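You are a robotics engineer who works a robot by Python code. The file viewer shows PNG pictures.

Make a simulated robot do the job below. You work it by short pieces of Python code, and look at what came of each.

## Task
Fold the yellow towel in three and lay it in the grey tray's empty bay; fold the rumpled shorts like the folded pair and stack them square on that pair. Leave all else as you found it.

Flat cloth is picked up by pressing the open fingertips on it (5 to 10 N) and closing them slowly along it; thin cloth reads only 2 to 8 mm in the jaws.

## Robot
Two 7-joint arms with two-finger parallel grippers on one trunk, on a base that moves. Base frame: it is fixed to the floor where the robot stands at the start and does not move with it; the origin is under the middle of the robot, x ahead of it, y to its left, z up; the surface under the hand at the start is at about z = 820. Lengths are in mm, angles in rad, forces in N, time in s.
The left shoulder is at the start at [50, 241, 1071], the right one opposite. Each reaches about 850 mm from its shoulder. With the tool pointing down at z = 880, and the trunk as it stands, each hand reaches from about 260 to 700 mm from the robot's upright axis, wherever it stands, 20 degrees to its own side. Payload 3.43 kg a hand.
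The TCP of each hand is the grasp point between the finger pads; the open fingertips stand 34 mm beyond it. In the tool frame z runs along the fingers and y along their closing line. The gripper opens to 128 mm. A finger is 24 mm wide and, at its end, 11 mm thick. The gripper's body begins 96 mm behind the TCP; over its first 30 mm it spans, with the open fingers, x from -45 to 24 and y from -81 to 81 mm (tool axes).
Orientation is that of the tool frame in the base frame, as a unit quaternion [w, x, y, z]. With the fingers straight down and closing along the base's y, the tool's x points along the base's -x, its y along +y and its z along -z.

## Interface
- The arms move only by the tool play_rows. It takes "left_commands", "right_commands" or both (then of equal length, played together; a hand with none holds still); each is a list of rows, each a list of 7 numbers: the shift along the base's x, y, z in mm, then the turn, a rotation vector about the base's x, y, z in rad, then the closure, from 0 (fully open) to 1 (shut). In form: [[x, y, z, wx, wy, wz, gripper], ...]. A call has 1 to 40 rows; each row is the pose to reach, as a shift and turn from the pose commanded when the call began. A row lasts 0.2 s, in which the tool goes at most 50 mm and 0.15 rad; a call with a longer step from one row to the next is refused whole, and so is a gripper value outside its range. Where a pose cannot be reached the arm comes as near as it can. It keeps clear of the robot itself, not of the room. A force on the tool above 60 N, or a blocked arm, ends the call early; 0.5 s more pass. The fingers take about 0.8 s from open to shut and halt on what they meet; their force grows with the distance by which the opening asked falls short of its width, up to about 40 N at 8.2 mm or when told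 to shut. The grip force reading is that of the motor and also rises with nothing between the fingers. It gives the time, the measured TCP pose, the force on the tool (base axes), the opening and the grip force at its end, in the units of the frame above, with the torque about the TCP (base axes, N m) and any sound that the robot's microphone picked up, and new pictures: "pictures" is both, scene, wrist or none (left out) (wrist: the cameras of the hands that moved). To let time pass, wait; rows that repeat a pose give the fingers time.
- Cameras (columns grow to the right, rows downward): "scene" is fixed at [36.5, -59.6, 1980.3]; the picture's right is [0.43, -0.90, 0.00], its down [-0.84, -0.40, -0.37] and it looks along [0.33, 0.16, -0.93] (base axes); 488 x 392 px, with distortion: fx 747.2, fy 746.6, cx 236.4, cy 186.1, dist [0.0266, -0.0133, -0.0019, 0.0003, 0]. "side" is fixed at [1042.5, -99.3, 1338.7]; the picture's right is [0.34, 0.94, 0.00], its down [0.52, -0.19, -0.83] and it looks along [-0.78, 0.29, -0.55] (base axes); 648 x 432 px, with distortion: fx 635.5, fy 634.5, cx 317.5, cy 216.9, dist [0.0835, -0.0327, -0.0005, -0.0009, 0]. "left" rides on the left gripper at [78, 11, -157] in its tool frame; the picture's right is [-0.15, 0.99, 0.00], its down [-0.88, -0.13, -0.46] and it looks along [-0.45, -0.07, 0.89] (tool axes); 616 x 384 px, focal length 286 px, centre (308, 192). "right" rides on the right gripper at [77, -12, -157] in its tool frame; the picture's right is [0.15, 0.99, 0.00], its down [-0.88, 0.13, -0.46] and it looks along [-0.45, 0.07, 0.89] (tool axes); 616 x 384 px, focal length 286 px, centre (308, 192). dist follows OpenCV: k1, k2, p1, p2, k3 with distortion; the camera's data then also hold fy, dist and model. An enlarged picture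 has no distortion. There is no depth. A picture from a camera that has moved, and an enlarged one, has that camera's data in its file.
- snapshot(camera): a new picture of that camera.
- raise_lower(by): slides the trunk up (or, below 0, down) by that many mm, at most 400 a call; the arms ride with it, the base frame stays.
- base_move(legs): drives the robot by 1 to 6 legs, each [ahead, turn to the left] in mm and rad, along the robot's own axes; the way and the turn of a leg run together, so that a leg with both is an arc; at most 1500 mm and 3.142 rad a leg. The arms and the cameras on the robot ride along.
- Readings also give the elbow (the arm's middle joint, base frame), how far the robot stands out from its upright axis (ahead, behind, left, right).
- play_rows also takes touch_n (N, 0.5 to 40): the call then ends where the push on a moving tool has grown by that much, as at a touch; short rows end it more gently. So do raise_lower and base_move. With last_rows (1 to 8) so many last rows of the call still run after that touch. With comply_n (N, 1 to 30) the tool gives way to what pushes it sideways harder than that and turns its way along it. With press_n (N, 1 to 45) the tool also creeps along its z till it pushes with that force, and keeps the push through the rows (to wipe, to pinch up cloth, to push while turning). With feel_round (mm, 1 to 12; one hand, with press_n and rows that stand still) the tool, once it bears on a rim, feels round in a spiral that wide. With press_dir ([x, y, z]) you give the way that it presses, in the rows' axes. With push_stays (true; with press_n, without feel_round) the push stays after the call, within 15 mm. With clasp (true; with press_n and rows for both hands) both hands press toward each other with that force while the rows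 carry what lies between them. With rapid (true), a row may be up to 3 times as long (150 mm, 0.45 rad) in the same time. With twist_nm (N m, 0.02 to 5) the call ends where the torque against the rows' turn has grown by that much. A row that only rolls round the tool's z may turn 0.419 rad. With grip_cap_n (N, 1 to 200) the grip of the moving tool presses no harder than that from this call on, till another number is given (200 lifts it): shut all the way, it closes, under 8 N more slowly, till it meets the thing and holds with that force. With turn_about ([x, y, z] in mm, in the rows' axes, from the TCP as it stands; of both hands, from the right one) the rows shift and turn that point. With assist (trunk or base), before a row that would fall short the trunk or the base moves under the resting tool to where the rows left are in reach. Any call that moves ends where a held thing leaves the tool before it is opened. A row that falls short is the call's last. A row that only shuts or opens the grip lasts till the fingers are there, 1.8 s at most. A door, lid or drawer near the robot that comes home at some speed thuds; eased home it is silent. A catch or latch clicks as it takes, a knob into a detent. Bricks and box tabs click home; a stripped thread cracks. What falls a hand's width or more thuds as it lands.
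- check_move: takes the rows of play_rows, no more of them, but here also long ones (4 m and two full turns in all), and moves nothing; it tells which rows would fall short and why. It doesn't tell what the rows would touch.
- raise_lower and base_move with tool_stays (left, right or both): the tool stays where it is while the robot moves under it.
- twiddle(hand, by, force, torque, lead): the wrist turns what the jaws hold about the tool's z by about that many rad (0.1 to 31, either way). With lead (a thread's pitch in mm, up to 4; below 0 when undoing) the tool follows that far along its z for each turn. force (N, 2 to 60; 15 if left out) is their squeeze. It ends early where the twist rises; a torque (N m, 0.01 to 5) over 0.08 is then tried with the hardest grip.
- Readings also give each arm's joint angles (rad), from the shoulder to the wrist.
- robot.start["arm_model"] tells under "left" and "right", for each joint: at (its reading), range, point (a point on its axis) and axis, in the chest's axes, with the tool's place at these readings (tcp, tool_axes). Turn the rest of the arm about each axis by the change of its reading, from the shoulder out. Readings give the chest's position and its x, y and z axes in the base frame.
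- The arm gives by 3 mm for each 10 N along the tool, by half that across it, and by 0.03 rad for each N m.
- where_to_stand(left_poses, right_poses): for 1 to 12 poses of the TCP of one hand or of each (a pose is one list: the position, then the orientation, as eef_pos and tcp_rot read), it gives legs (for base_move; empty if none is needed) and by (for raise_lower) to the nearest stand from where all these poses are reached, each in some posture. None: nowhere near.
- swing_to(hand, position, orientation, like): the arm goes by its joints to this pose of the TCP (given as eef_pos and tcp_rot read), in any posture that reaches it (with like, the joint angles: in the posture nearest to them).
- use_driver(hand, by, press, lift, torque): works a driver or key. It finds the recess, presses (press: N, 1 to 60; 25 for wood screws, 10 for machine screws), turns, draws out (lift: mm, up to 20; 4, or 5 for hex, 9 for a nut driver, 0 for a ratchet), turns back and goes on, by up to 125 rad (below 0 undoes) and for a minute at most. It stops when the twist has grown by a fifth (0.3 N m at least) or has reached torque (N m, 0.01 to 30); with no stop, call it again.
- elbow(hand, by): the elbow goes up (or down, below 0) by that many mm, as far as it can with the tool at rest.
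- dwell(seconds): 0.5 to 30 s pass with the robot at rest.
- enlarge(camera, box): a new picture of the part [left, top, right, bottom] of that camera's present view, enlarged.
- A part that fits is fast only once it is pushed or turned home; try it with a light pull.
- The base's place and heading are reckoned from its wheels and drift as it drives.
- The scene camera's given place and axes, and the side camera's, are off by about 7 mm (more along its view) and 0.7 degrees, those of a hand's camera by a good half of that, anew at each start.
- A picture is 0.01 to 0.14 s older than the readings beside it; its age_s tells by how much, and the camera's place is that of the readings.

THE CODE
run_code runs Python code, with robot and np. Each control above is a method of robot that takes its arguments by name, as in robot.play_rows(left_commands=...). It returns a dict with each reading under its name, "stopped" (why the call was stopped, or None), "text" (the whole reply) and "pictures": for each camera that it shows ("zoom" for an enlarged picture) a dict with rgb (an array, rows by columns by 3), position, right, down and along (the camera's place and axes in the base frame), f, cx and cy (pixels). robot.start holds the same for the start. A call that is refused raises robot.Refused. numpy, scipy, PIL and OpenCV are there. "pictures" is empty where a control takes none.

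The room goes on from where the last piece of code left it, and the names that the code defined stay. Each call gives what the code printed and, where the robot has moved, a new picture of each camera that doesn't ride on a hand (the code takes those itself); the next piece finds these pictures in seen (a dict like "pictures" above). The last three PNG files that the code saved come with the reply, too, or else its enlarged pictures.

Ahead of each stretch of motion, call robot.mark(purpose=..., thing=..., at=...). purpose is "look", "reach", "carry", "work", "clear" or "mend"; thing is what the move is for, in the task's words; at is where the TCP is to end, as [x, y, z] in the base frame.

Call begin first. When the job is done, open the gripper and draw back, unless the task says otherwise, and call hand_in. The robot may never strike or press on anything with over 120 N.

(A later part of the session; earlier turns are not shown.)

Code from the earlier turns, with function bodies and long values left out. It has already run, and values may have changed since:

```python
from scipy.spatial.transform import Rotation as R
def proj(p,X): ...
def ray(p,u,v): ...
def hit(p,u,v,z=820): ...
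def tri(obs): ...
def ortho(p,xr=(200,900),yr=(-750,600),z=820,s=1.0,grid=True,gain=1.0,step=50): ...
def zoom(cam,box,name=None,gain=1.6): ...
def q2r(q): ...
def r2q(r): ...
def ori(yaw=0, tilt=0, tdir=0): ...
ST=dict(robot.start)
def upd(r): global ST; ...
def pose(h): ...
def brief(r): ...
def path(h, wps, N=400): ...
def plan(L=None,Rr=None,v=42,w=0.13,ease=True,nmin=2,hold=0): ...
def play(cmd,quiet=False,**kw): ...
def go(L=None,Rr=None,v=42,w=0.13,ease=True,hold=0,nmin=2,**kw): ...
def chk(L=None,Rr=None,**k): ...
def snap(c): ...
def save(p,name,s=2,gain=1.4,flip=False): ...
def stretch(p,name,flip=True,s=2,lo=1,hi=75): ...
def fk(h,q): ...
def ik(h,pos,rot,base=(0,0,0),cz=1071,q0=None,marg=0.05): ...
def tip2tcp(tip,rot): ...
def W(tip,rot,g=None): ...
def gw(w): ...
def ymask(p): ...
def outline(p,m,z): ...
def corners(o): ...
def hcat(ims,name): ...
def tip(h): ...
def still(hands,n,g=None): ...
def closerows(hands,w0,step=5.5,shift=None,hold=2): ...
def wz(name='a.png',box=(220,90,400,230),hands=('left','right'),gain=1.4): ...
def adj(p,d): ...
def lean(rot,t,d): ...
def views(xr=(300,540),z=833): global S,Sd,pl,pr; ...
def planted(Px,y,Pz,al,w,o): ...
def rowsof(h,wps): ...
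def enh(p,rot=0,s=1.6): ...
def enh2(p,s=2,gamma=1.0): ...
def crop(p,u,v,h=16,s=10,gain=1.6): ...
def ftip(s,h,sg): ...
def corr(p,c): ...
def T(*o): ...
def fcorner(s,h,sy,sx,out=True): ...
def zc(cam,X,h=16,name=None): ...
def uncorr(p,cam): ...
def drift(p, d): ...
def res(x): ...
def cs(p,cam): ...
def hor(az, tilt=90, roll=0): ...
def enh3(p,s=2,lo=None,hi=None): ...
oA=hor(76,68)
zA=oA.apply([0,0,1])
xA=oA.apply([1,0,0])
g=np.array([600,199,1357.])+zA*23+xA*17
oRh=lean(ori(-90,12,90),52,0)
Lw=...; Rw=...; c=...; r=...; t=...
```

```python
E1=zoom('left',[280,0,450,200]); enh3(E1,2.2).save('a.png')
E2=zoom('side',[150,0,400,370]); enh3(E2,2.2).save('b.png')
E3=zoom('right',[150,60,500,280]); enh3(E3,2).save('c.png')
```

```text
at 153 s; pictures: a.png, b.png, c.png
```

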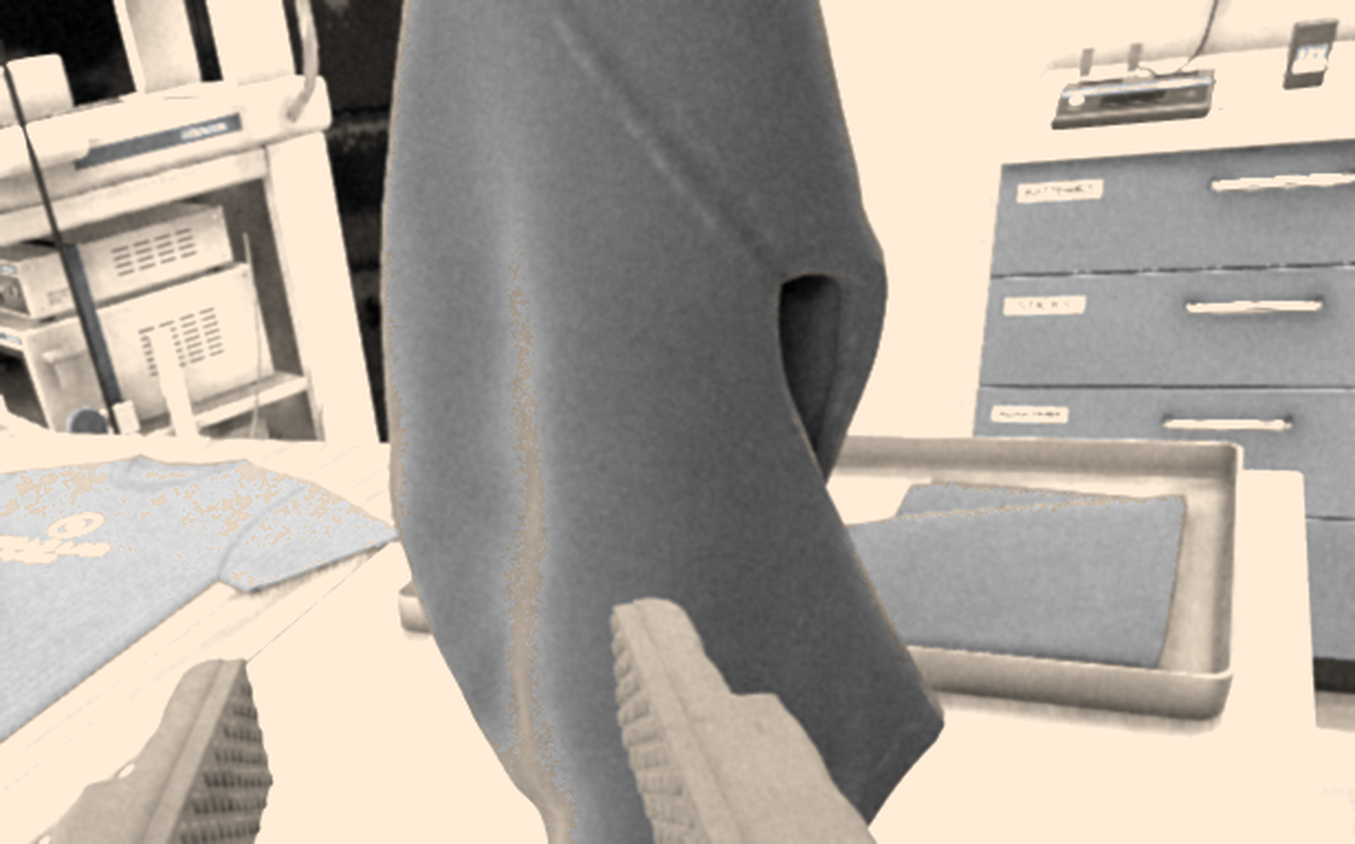

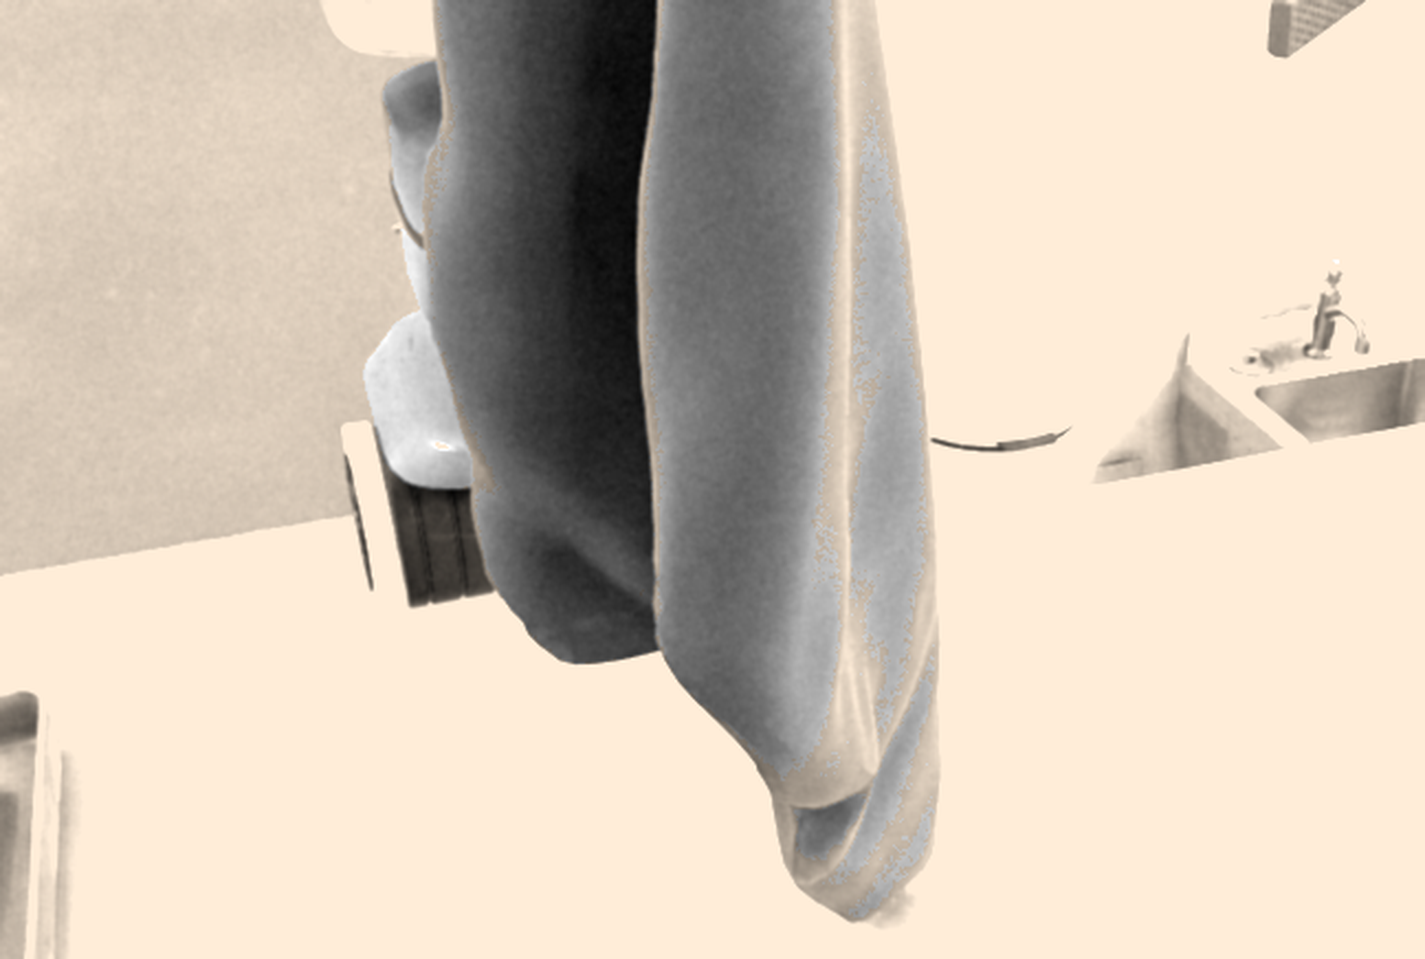

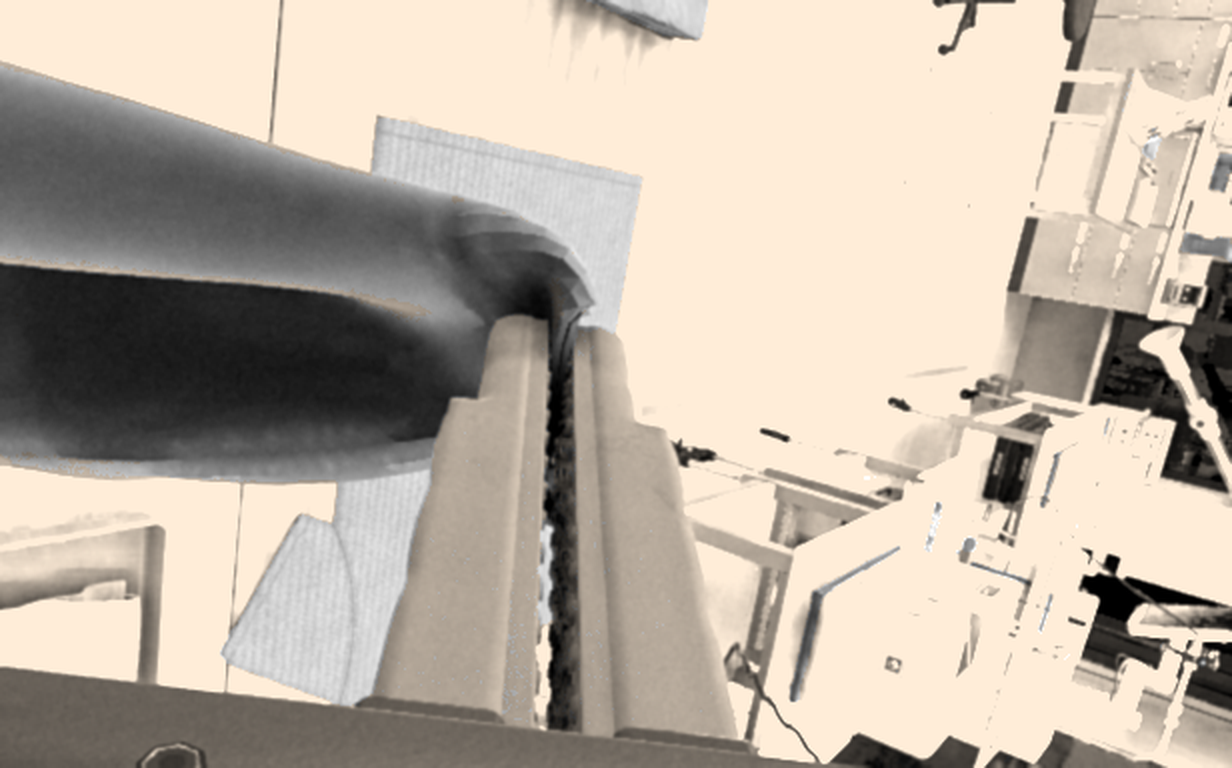

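```python
oR4=R.from_euler('z',85,degrees=True)*oRh
Lw=[W((580,340,1265),hor(-90,88),gw(70))]; Rw=[W((560,50,1460),oR4,1)]
c=plan(Lw,Rw,v=40); t=robot.check_move(**c)['text']; print(t)
if 'every row is in reach' in t:
    robot.mark(purpose='reach',thing='rumpled shorts, second waist corner',at=[580,374,1266])
    r=play(c)
    r=upd(robot.dwell(seconds=1.0))
    pl=snap('left'); save(pl,'a.png',gain=1.5)
    E1=zoom('left',[190,0,430,260]); enh3(E1,2.2).save('b.png')
```

```text
right hand would fall short: row 10, 11, 12, 13 (row 10: the arm is stretched; short by 4.0 mm and 0.105 rad; no clear posture reaches the last pose from here; it does with the base 200.0 mm ahead and 0.0 to the left; it does with the tool turned by [0.349, -0.192, -0.332] rad about the base axes; with assist the robot looks for a place from which the rows are in reach)
at 153 s; pictures: scene, side
```

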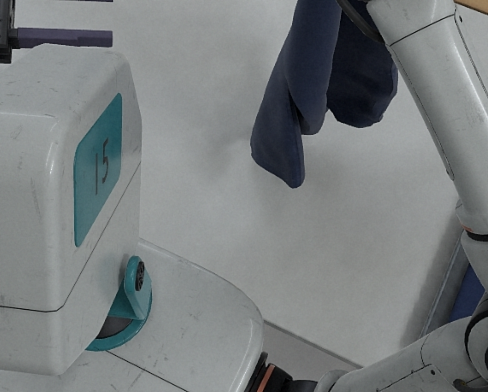

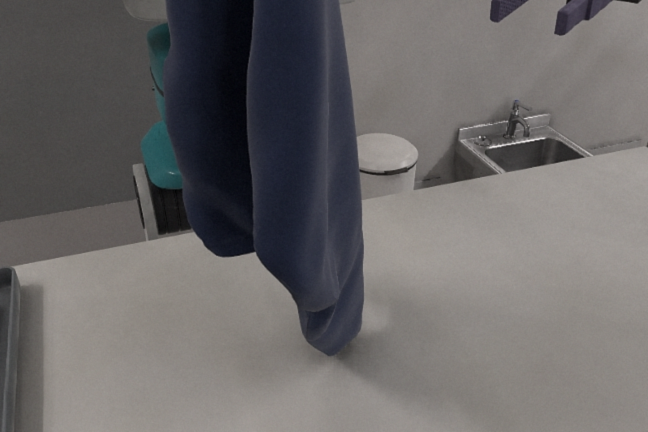

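```python
oR4=R.from_euler('z',80,degrees=True)*lean(ori(-90,5,90),68,0)
Lw=[W((540,340,1265),hor(-90,88),gw(70))]; Rw=[W((520,50,1470),oR4,1)]
c=plan(Lw,Rw,v=40); t=robot.check_move(**c)['text']; print(t)
if 'every row is in reach' in t:
    robot.mark(purpose='reach',thing='rumpled shorts, second waist corner',at=[540,374,1266])
    r=play(c)
    r=upd(robot.dwell(seconds=1.0))
    pl=snap('left'); save(pl,'a.png',gain=1.5)
    E1=zoom('left',[190,0,430,260]); enh3(E1,2.2).save('b.png')
```

```text
every row is in reach
t 155.8 stopped None
  left [539.8, 373.2, 1267.3] [0.491, 0.511, -0.509, 0.489] F [-0.7, 3.9, 1.8] w 68.0 g 0.2 el [244.0, 651.0, 1242.0]
  right [517.5, 18.8, 1483.1] [0.014, 0.046, 0.827, 0.561] F [0.2, 1.8, -0.4] w 3.0 g 40.4 el [318.0, -258.0, 1338.0]
  base [59.0, 135.1, -0.009] chest [59.4, 137.9, 1171.4] out [540.0, 280.0, 580.0, 460.0]
at 159 s; pictures: scene, side, a.png, b.png
```

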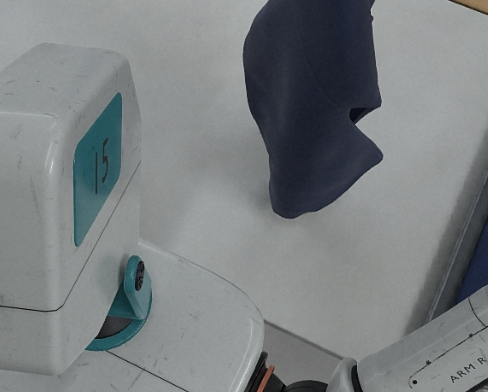

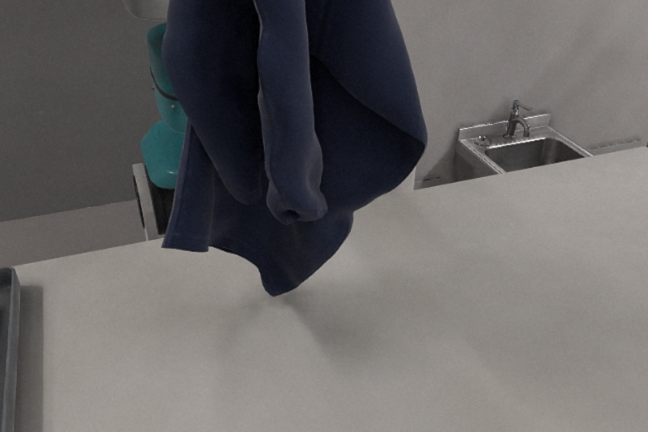

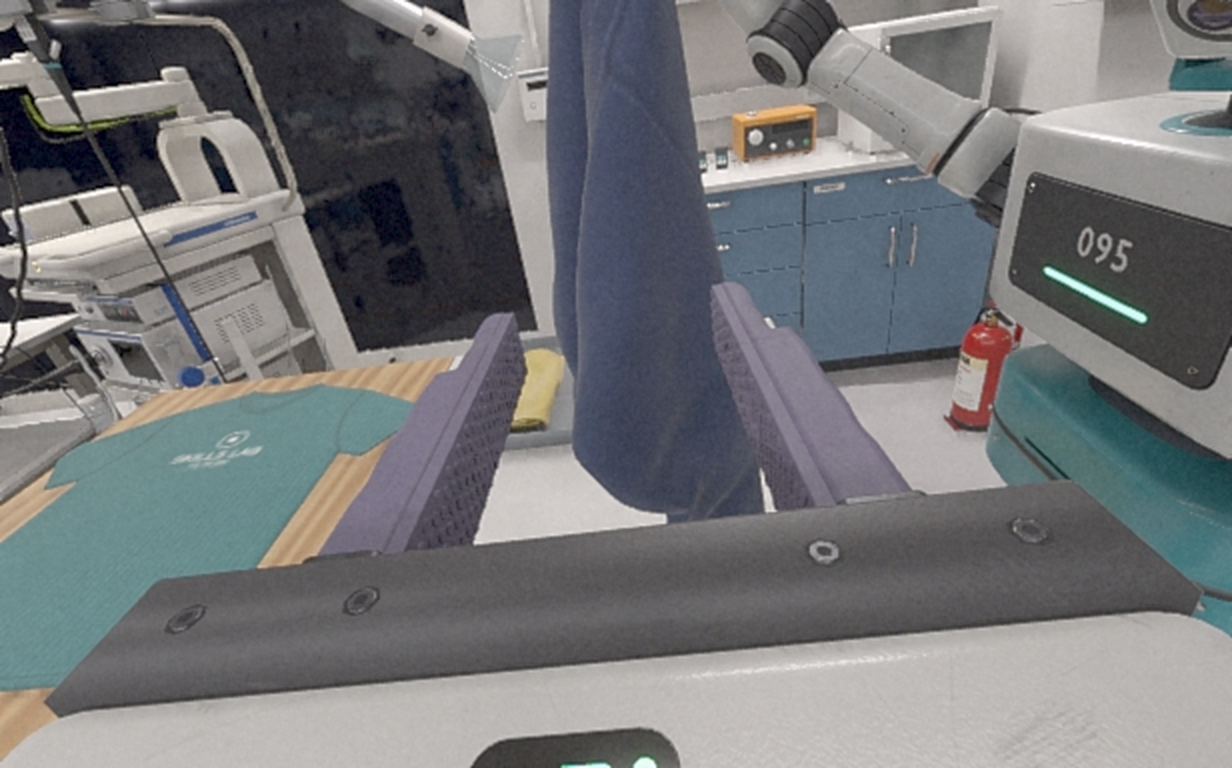

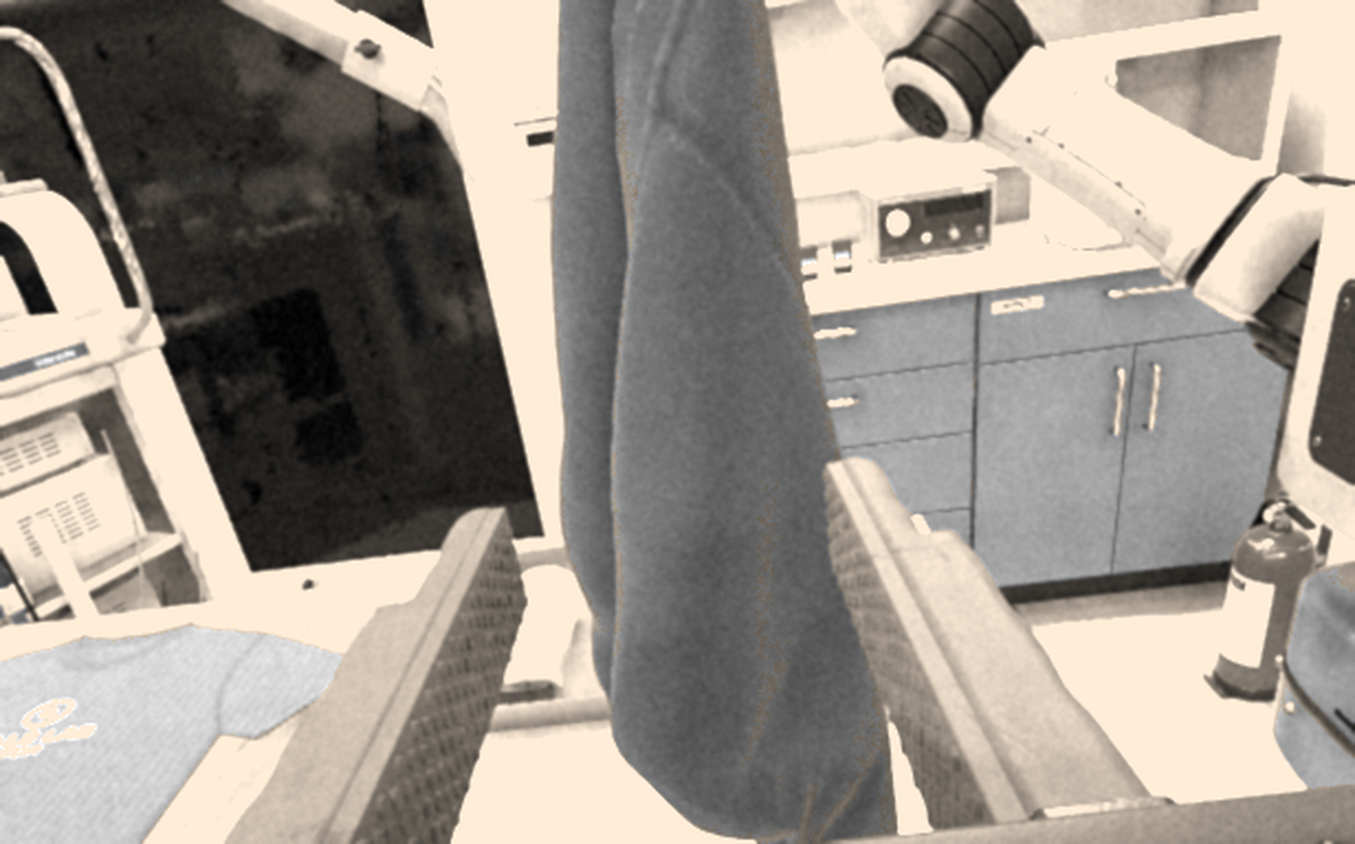

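```python
E2=zoom('side',[150,0,450,305]); enh3(E2,2.2).save('a.png')
E3=zoom('side',[240,0,440,150]); enh3(E3,2.2).save('b.png')
E4=zoom('scene',[220,0,410,230]); enh3(E4,2.4).save('c.png')
```

```text
at 160 s; pictures: a.png, b.png, c.png
```

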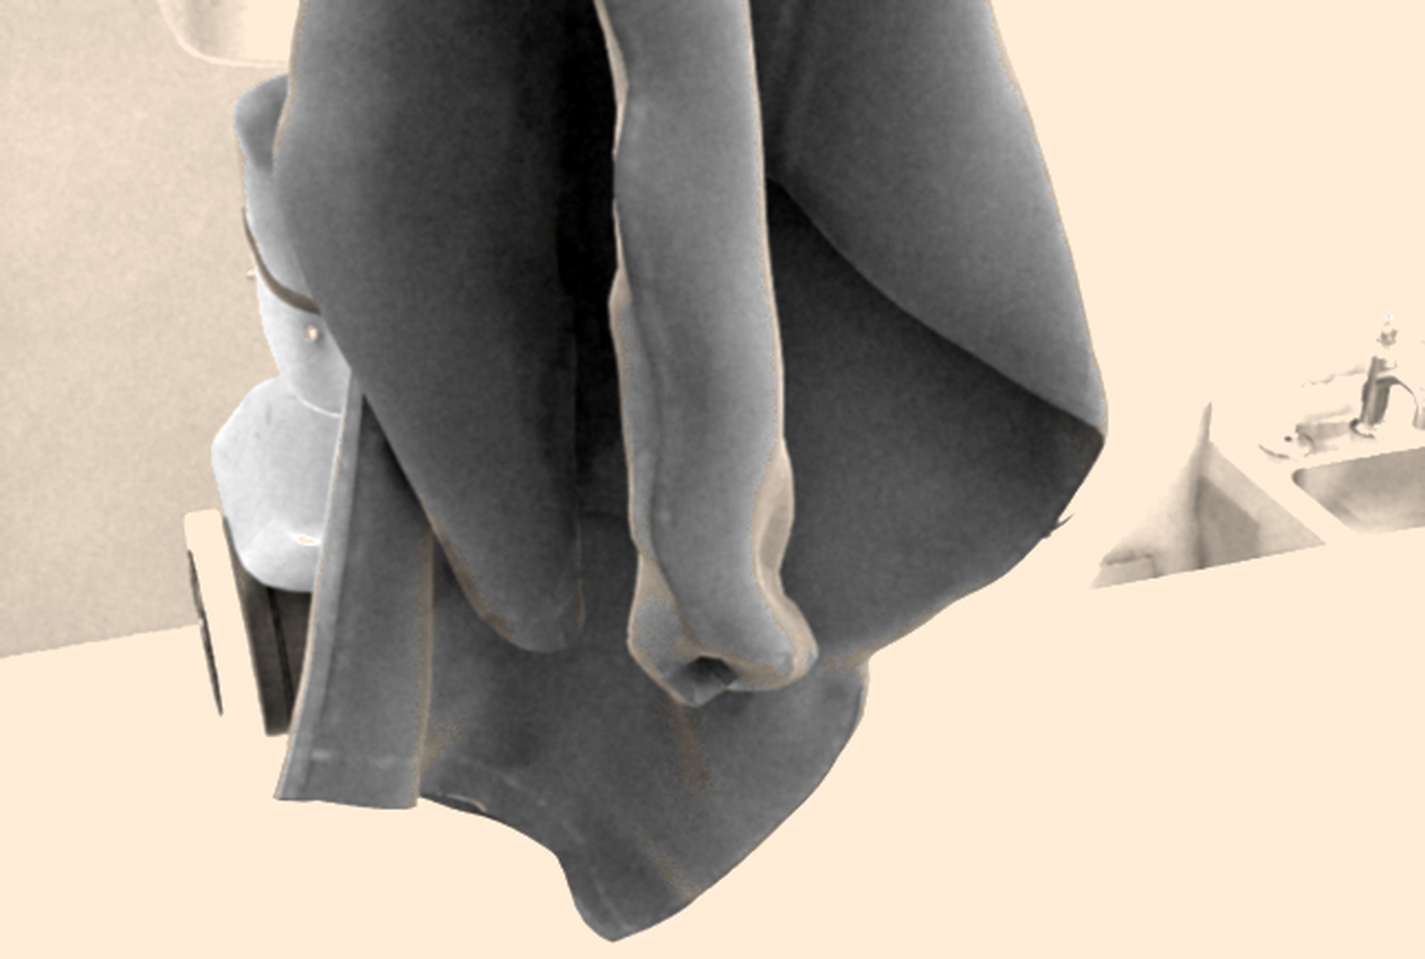

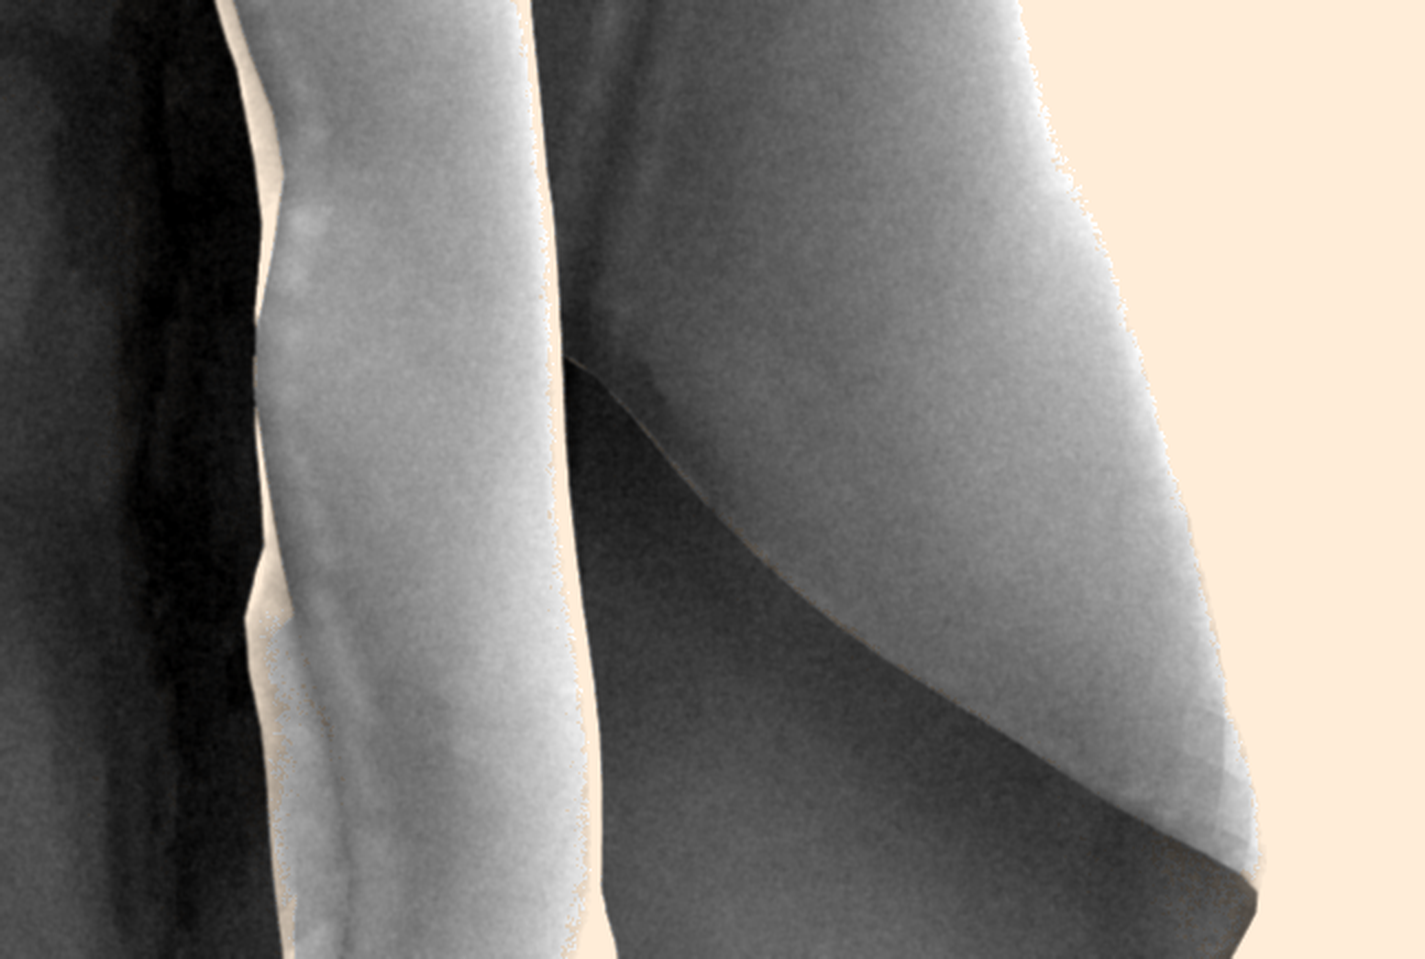

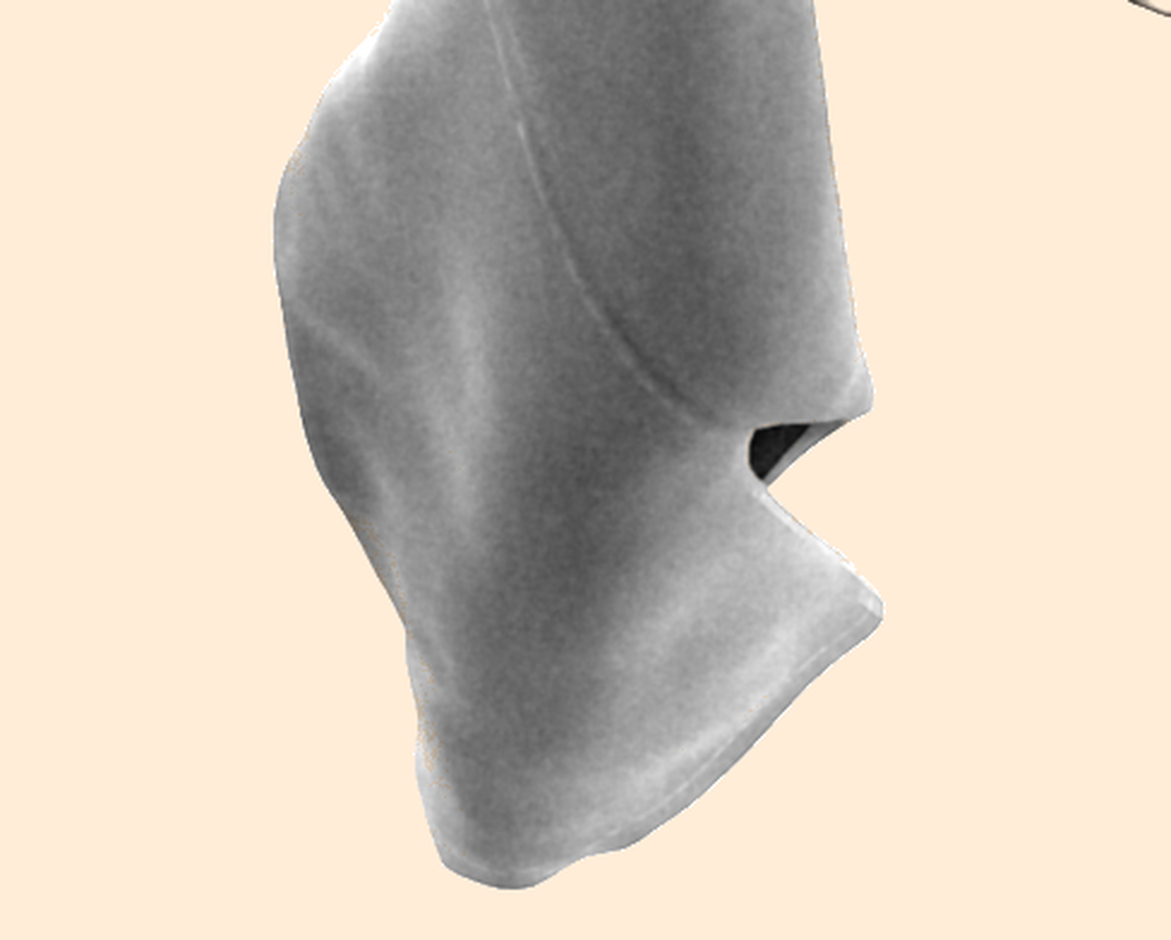

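```python
E5=zoom('side',[200,140,360,250]); enh3(E5,2.2).save('a.png')
e2=cs(E2,'side'); e4=cs(E4,'scene')
print('B inner hem',T((e2,277/2.2,797/2.2),(e4,880/2.4,612/2.4)))
print('B outer hem',T((e2,615/2.2,938/2.2),(e4,505/2.4,887/2.4)))
print('flap tip',T((e2,1103/2.2,432/2.2),(E1,640/2.2,770/2.2)))
for n,u,v in [('pucker',700,680),('A inner',550,645),('band base',780,185)]:
    d=ray(e2,u/2.2,v/2.2); print(n,[np.round(e2['position']+d*(xx-e2['position'][0])/d[0]).tolist() for xx in (540,570,600)])
print(tip('right'))
```

```text
B inner hem ([545.0, -62.0, 988.0], [0.1, 0.1])
B outer hem ([453.0, 47.0, 820.0], [14.8, 14.8])
flap tip ([580.0, 181.0, 1081.0], [0.0, 0.0])
pucker [[540.0, 70.0, 995.0], [570.0, 61.0, 1017.0], [600.0, 51.0, 1038.0]]
A inner [[540.0, 24.0, 1019.0], [570.0, 17.0, 1039.0], [600.0, 9.0, 1058.0]]
band base [[540.0, 96.0, 1151.0], [570.0, 84.0, 1163.0], [600.0, 73.0, 1175.0]]
[ 520.27754069   50.67045067 1470.29178766]
at 160 s; pictures: a.png
```

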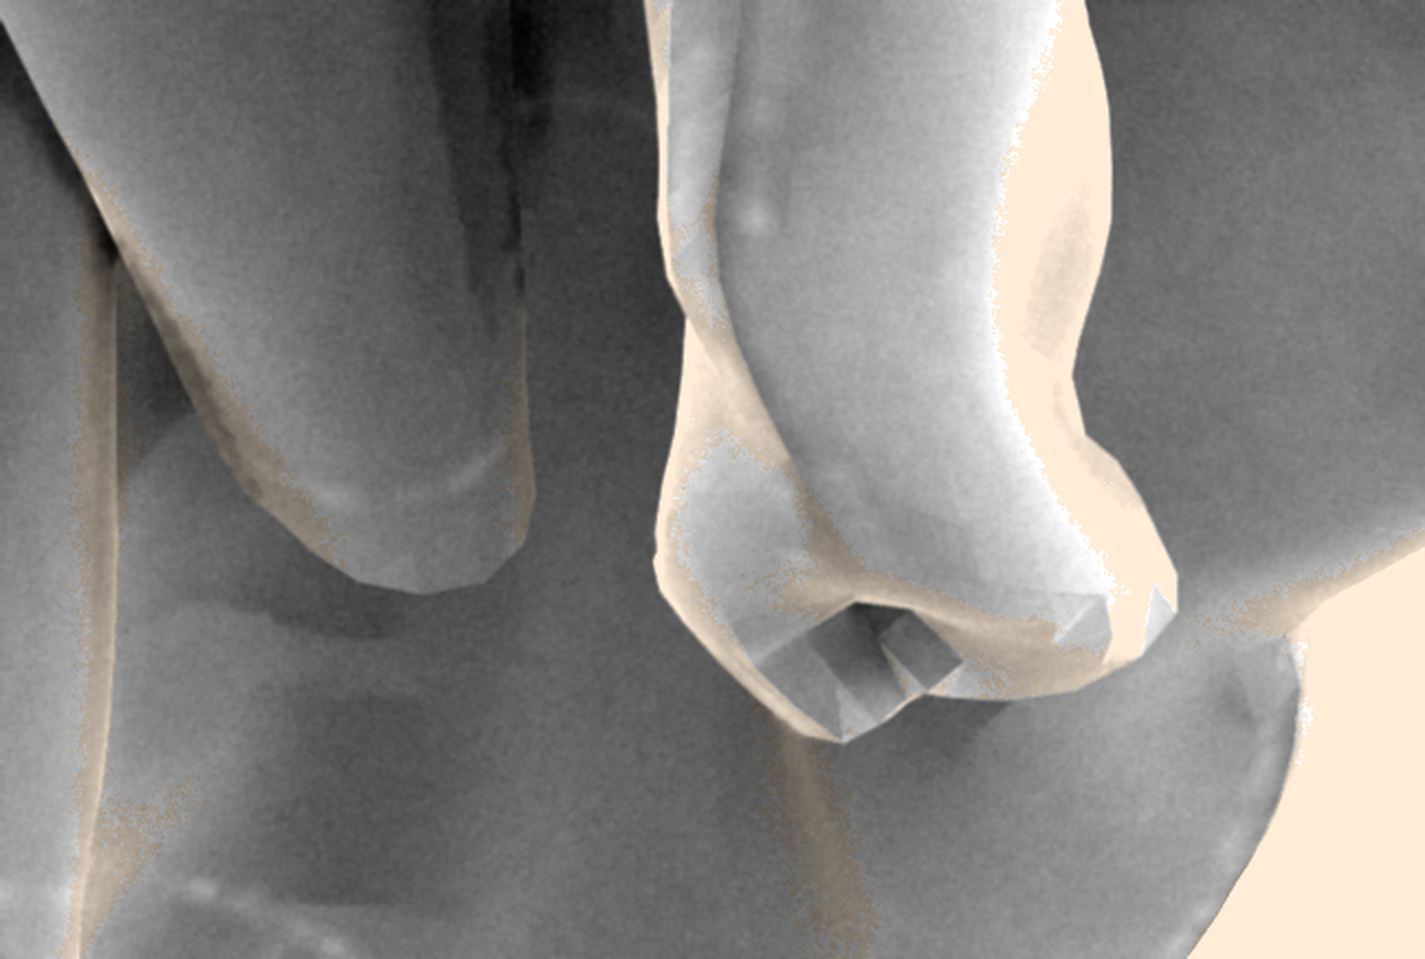

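```python
print(ST['right_joint angles'],ST['left_joint angles'])
b=(59,135,-0.5)
qR=ST['right_joint angles']; qL=ST['left_joint angles']
for yw in (80,100,115,130):
    for t in (45,68):
        o=R.from_euler('z',yw,degrees=True)*lean(ori(-90,5,90),t,0)
        print('R',yw,t,ik('right',tip2tcp((430,100,1470),o),o,b,1171,qR))
for az,t in [(-120,70),(-135,60),(-150,55),(-165,50)]:
    o=hor(az,t); print('L',az,t,ik('left',tip2tcp((480,140,1060),o),o,b,1171,qL))
# spread poses
for roll in (0,-45,-90):
    o=hor(80,55,0); 
    o=R.from_rotvec(o.apply([0,0,1])*np.radians(-90+roll))*o
    print('spread',roll,np.round(o.apply([1,0,0]),2),ik('right',tip2tcp((600,-90,1400),o),o,b,1171,qR),ik('right',tip2tcp((680,-90,860),o),o,b,1171,qR))
```

```text
[2.208, 0.572, -1.199, 0.887, -0.6, 1.574, -2.128] [2.135, 1.138, -2.032, 1.375, 0.148, 1.368, -1.456]
R 80 45 (0.0, 0.0, array([ 2.47,  0.33, -1.3 ,  0.76, -0.65,  1.86, -1.91]), array([ 288., -191., 1409.]))
R 80 68 (0.0, 0.0, array([ 2.26,  0.7 , -1.18,  1.34, -0.58,  1.33, -1.86]), array([ 293., -294., 1334.]))
R 100 45 (9.6, 0.066, array([ 2.58,  0.22, -1.93,  0.55, -0.  ,  1.96, -2.4 ]), array([ 275., -158., 1427.]))
R 100 68 (0.0, 0.0, array([ 2.16,  0.49, -1.1 ,  0.96, -0.43,  1.65, -2.16]), array([ 335., -238., 1336.]))
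R 115 45 (25.2, 0.175, array([ 2.51,  0.24, -1.84,  0.59, -0.  ,  1.96, -2.54]), array([ 291., -164., 1415.]))
R 115 68 (1.0, 0.007, array([ 2.28,  0.27, -1.51,  0.52, -0.01,  1.96, -2.47]), array([ 336., -171., 1371.]))
R 130 45 (41.5, 0.292, array([ 2.45,  0.25, -1.75,  0.64, -0.  ,  1.96, -2.68]), array([ 304., -167., 1404.]))
R 130 68 (21.2, 0.147, array([ 2.19,  0.26, -1.39,  0.58, -0.  ,  1.96, -2.53]), array([ 353., -168., 1350.]))
L -120 70 (0.0, 0.0, array([ 1.82,  0.6 , -2.04,  1.38, -0.02,  1.31, -1.77]), array([ 373.,  533., 1228.]))
L -135 60 (0.0, 0.0, array([ 1.86,  0.37, -2.05,  1.11, -0.13,  1.59, -1.81]), array([ 398.,  468., 1246.]))
L -150 55 (0.0, 0.0, array([ 1.84,  0.14, -2.06,  0.81, -0.2 ,  1.87, -1.96]), array([ 412.,  400., 1243.]))
L -165 50 (6.8, 0.048, array([ 1.96, -0.07, -2.43,  0.71, -0.  ,  1.96, -2.28]), array([ 401.,  338., 1275.]))
spread 0 [-0.98  0.17  0.  ] (8.7, 0.045, array([ 2.29,  0.45, -1.65,  0.25, -0.55,  1.96, -2.6 ]), array([ 324., -225., 1359.])) (10.0, 0.08, array([ 0.89,  0.54, -0.42,  0.88, -1.57,  1.5 , -2.95]), array([ 326., -261., 1015.]))
spread -45 [-0.77 -0.28 -0.58] (21.8, 0.143, array([ 1.97,  0.55, -0.56,  0.74, -1.36,  1.96, -2.95]), array([ 349., -261., 1291.])) (40.8, 0.489, array([ 1.01,  0.92, -1.08,  1.52, -1.57,  0.89, -2.95]), array([ 281., -343., 1070.]))
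spread -90 [-0.1  -0.56 -0.82] (76.2, 0.561, array([ 1.68,  0.52, -0.15,  1.32, -1.53,  1.96, -2.95]), array([ 372., -260., 1221.])) (1.3, 0.015, array([ 1.53,  0.53, -2.52,  0.6 , -2.81, -1.28, -2.  ]), array([ 379., -254., 1144.]))
at 160 s; pictures: none, as the robot has not moved
```

```python
oR5=R.from_euler('z',108,degrees=True)*lean(ori(-90,5,90),74,0)
oLa=hor(-140,58); zL=oLa.apply([0,0,1])
Lw=[W((570,320,1200),hor(-110,72),gw(90)),W(np.array([505,115,1085])-zL*105,oLa,gw(100))]; Rw=[W((470,65,1485),R.from_euler('z',95,degrees=True)*lean(ori(-90,5,90),72,0),1),W((415,85,1490),oR5,1)]
c=plan(Lw,Rw,v=35); t=robot.check_move(**c)['text']; print(t)
if 'every row is in reach' in t:
    robot.mark(purpose='reach',thing='rumpled shorts, hem end of the held side seam',at=[525,135,1105])
    r=play(c)
    r=upd(robot.dwell(seconds=1.0))
    pl=snap('left'); save(pl,'a.png',gain=1.5)
    F1=zoom('left',[170,0,470,260]); enh3(F1,2.2).save('b.png')
    F2=zoom('side',[150,0,500,300]); enh3(F2,2.2).save('c.png')
```

```text
left hand would fall short: row 6, 7, 8, 9, 10 (row 6: joint 6 at its end (1 is at the shoulder); short by 26.0 mm and 0.122 rad; no clear posture reaches the last pose from here; it does with the base 100.0 mm ahead and 0.0 to the left; it does with the tool turned by [-0.209, -0.175, 0.436] rad about the base axes; with assist the robot looks for a place from which the rows are in reach)
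at 160 s; pictures: scene, side
```

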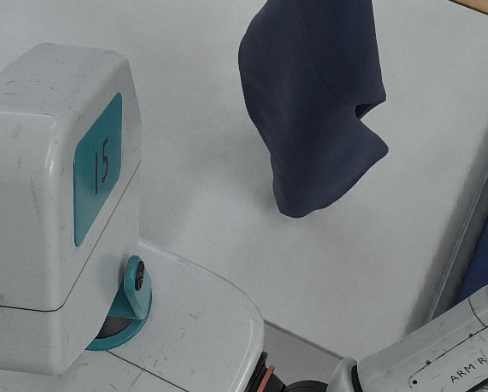

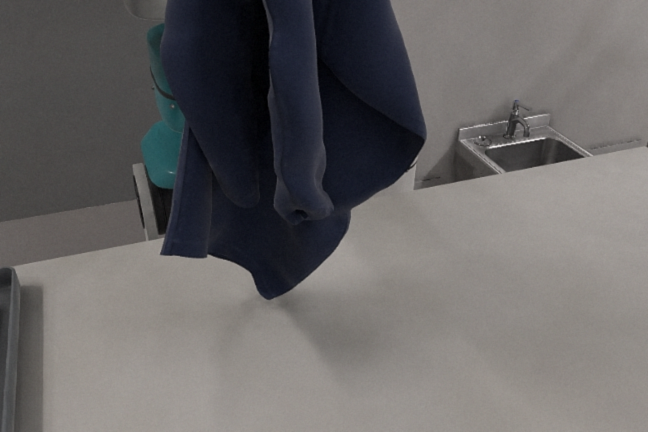

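```python
Lw=[W((555,300,1200),hor(-105,72),gw(90)),W((535,205,1125),hor(-124,62),gw(100))]; Rw=[W((455,65,1485),R.from_euler('z',95,degrees=True)*lean(ori(-90,5,90),72,0),1),W((395,80,1490),oR5,1)]
c=plan(Lw,Rw,v=35); t=robot.check_move(**c)['text']; print(t)
if 'every row is in reach' in t:
    robot.mark(purpose='reach',thing='rumpled shorts, hem end of the held side seam',at=[552,230,1141])
    r=play(c)
    r=upd(robot.dwell(seconds=1.0))
    pl=snap('left'); save(pl,'a.png',gain=1.5)
    F1=zoom('left',[170,0,470,260]); enh3(F1,2.2).save('b.png')
    F2=zoom('side',[150,0,500,300]); enh3(F2,2.2).save('c.png')
```

```text
every row is in reach
t 162.5 stopped None
  left [551.8, 229.7, 1140.2] [-0.456, -0.402, 0.757, -0.241] F [-0.7, 0.0, 1.1] w 100.3 g 0.1 el [384.0, 499.0, 1260.0]
  right [407.5, 49.8, 1499.1] [-0.129, -0.149, 0.785, 0.587] F [0.4, -0.1, -1.8] w 3.0 g 40.5 el [337.0, -243.0, 1324.0]
  base [59.0, 135.1, -0.009] chest [59.3, 138.0, 1170.1] out [660.0, 280.0, 430.0, 450.0]
at 166 s; pictures: scene, side, a.png, b.png, c.png
```

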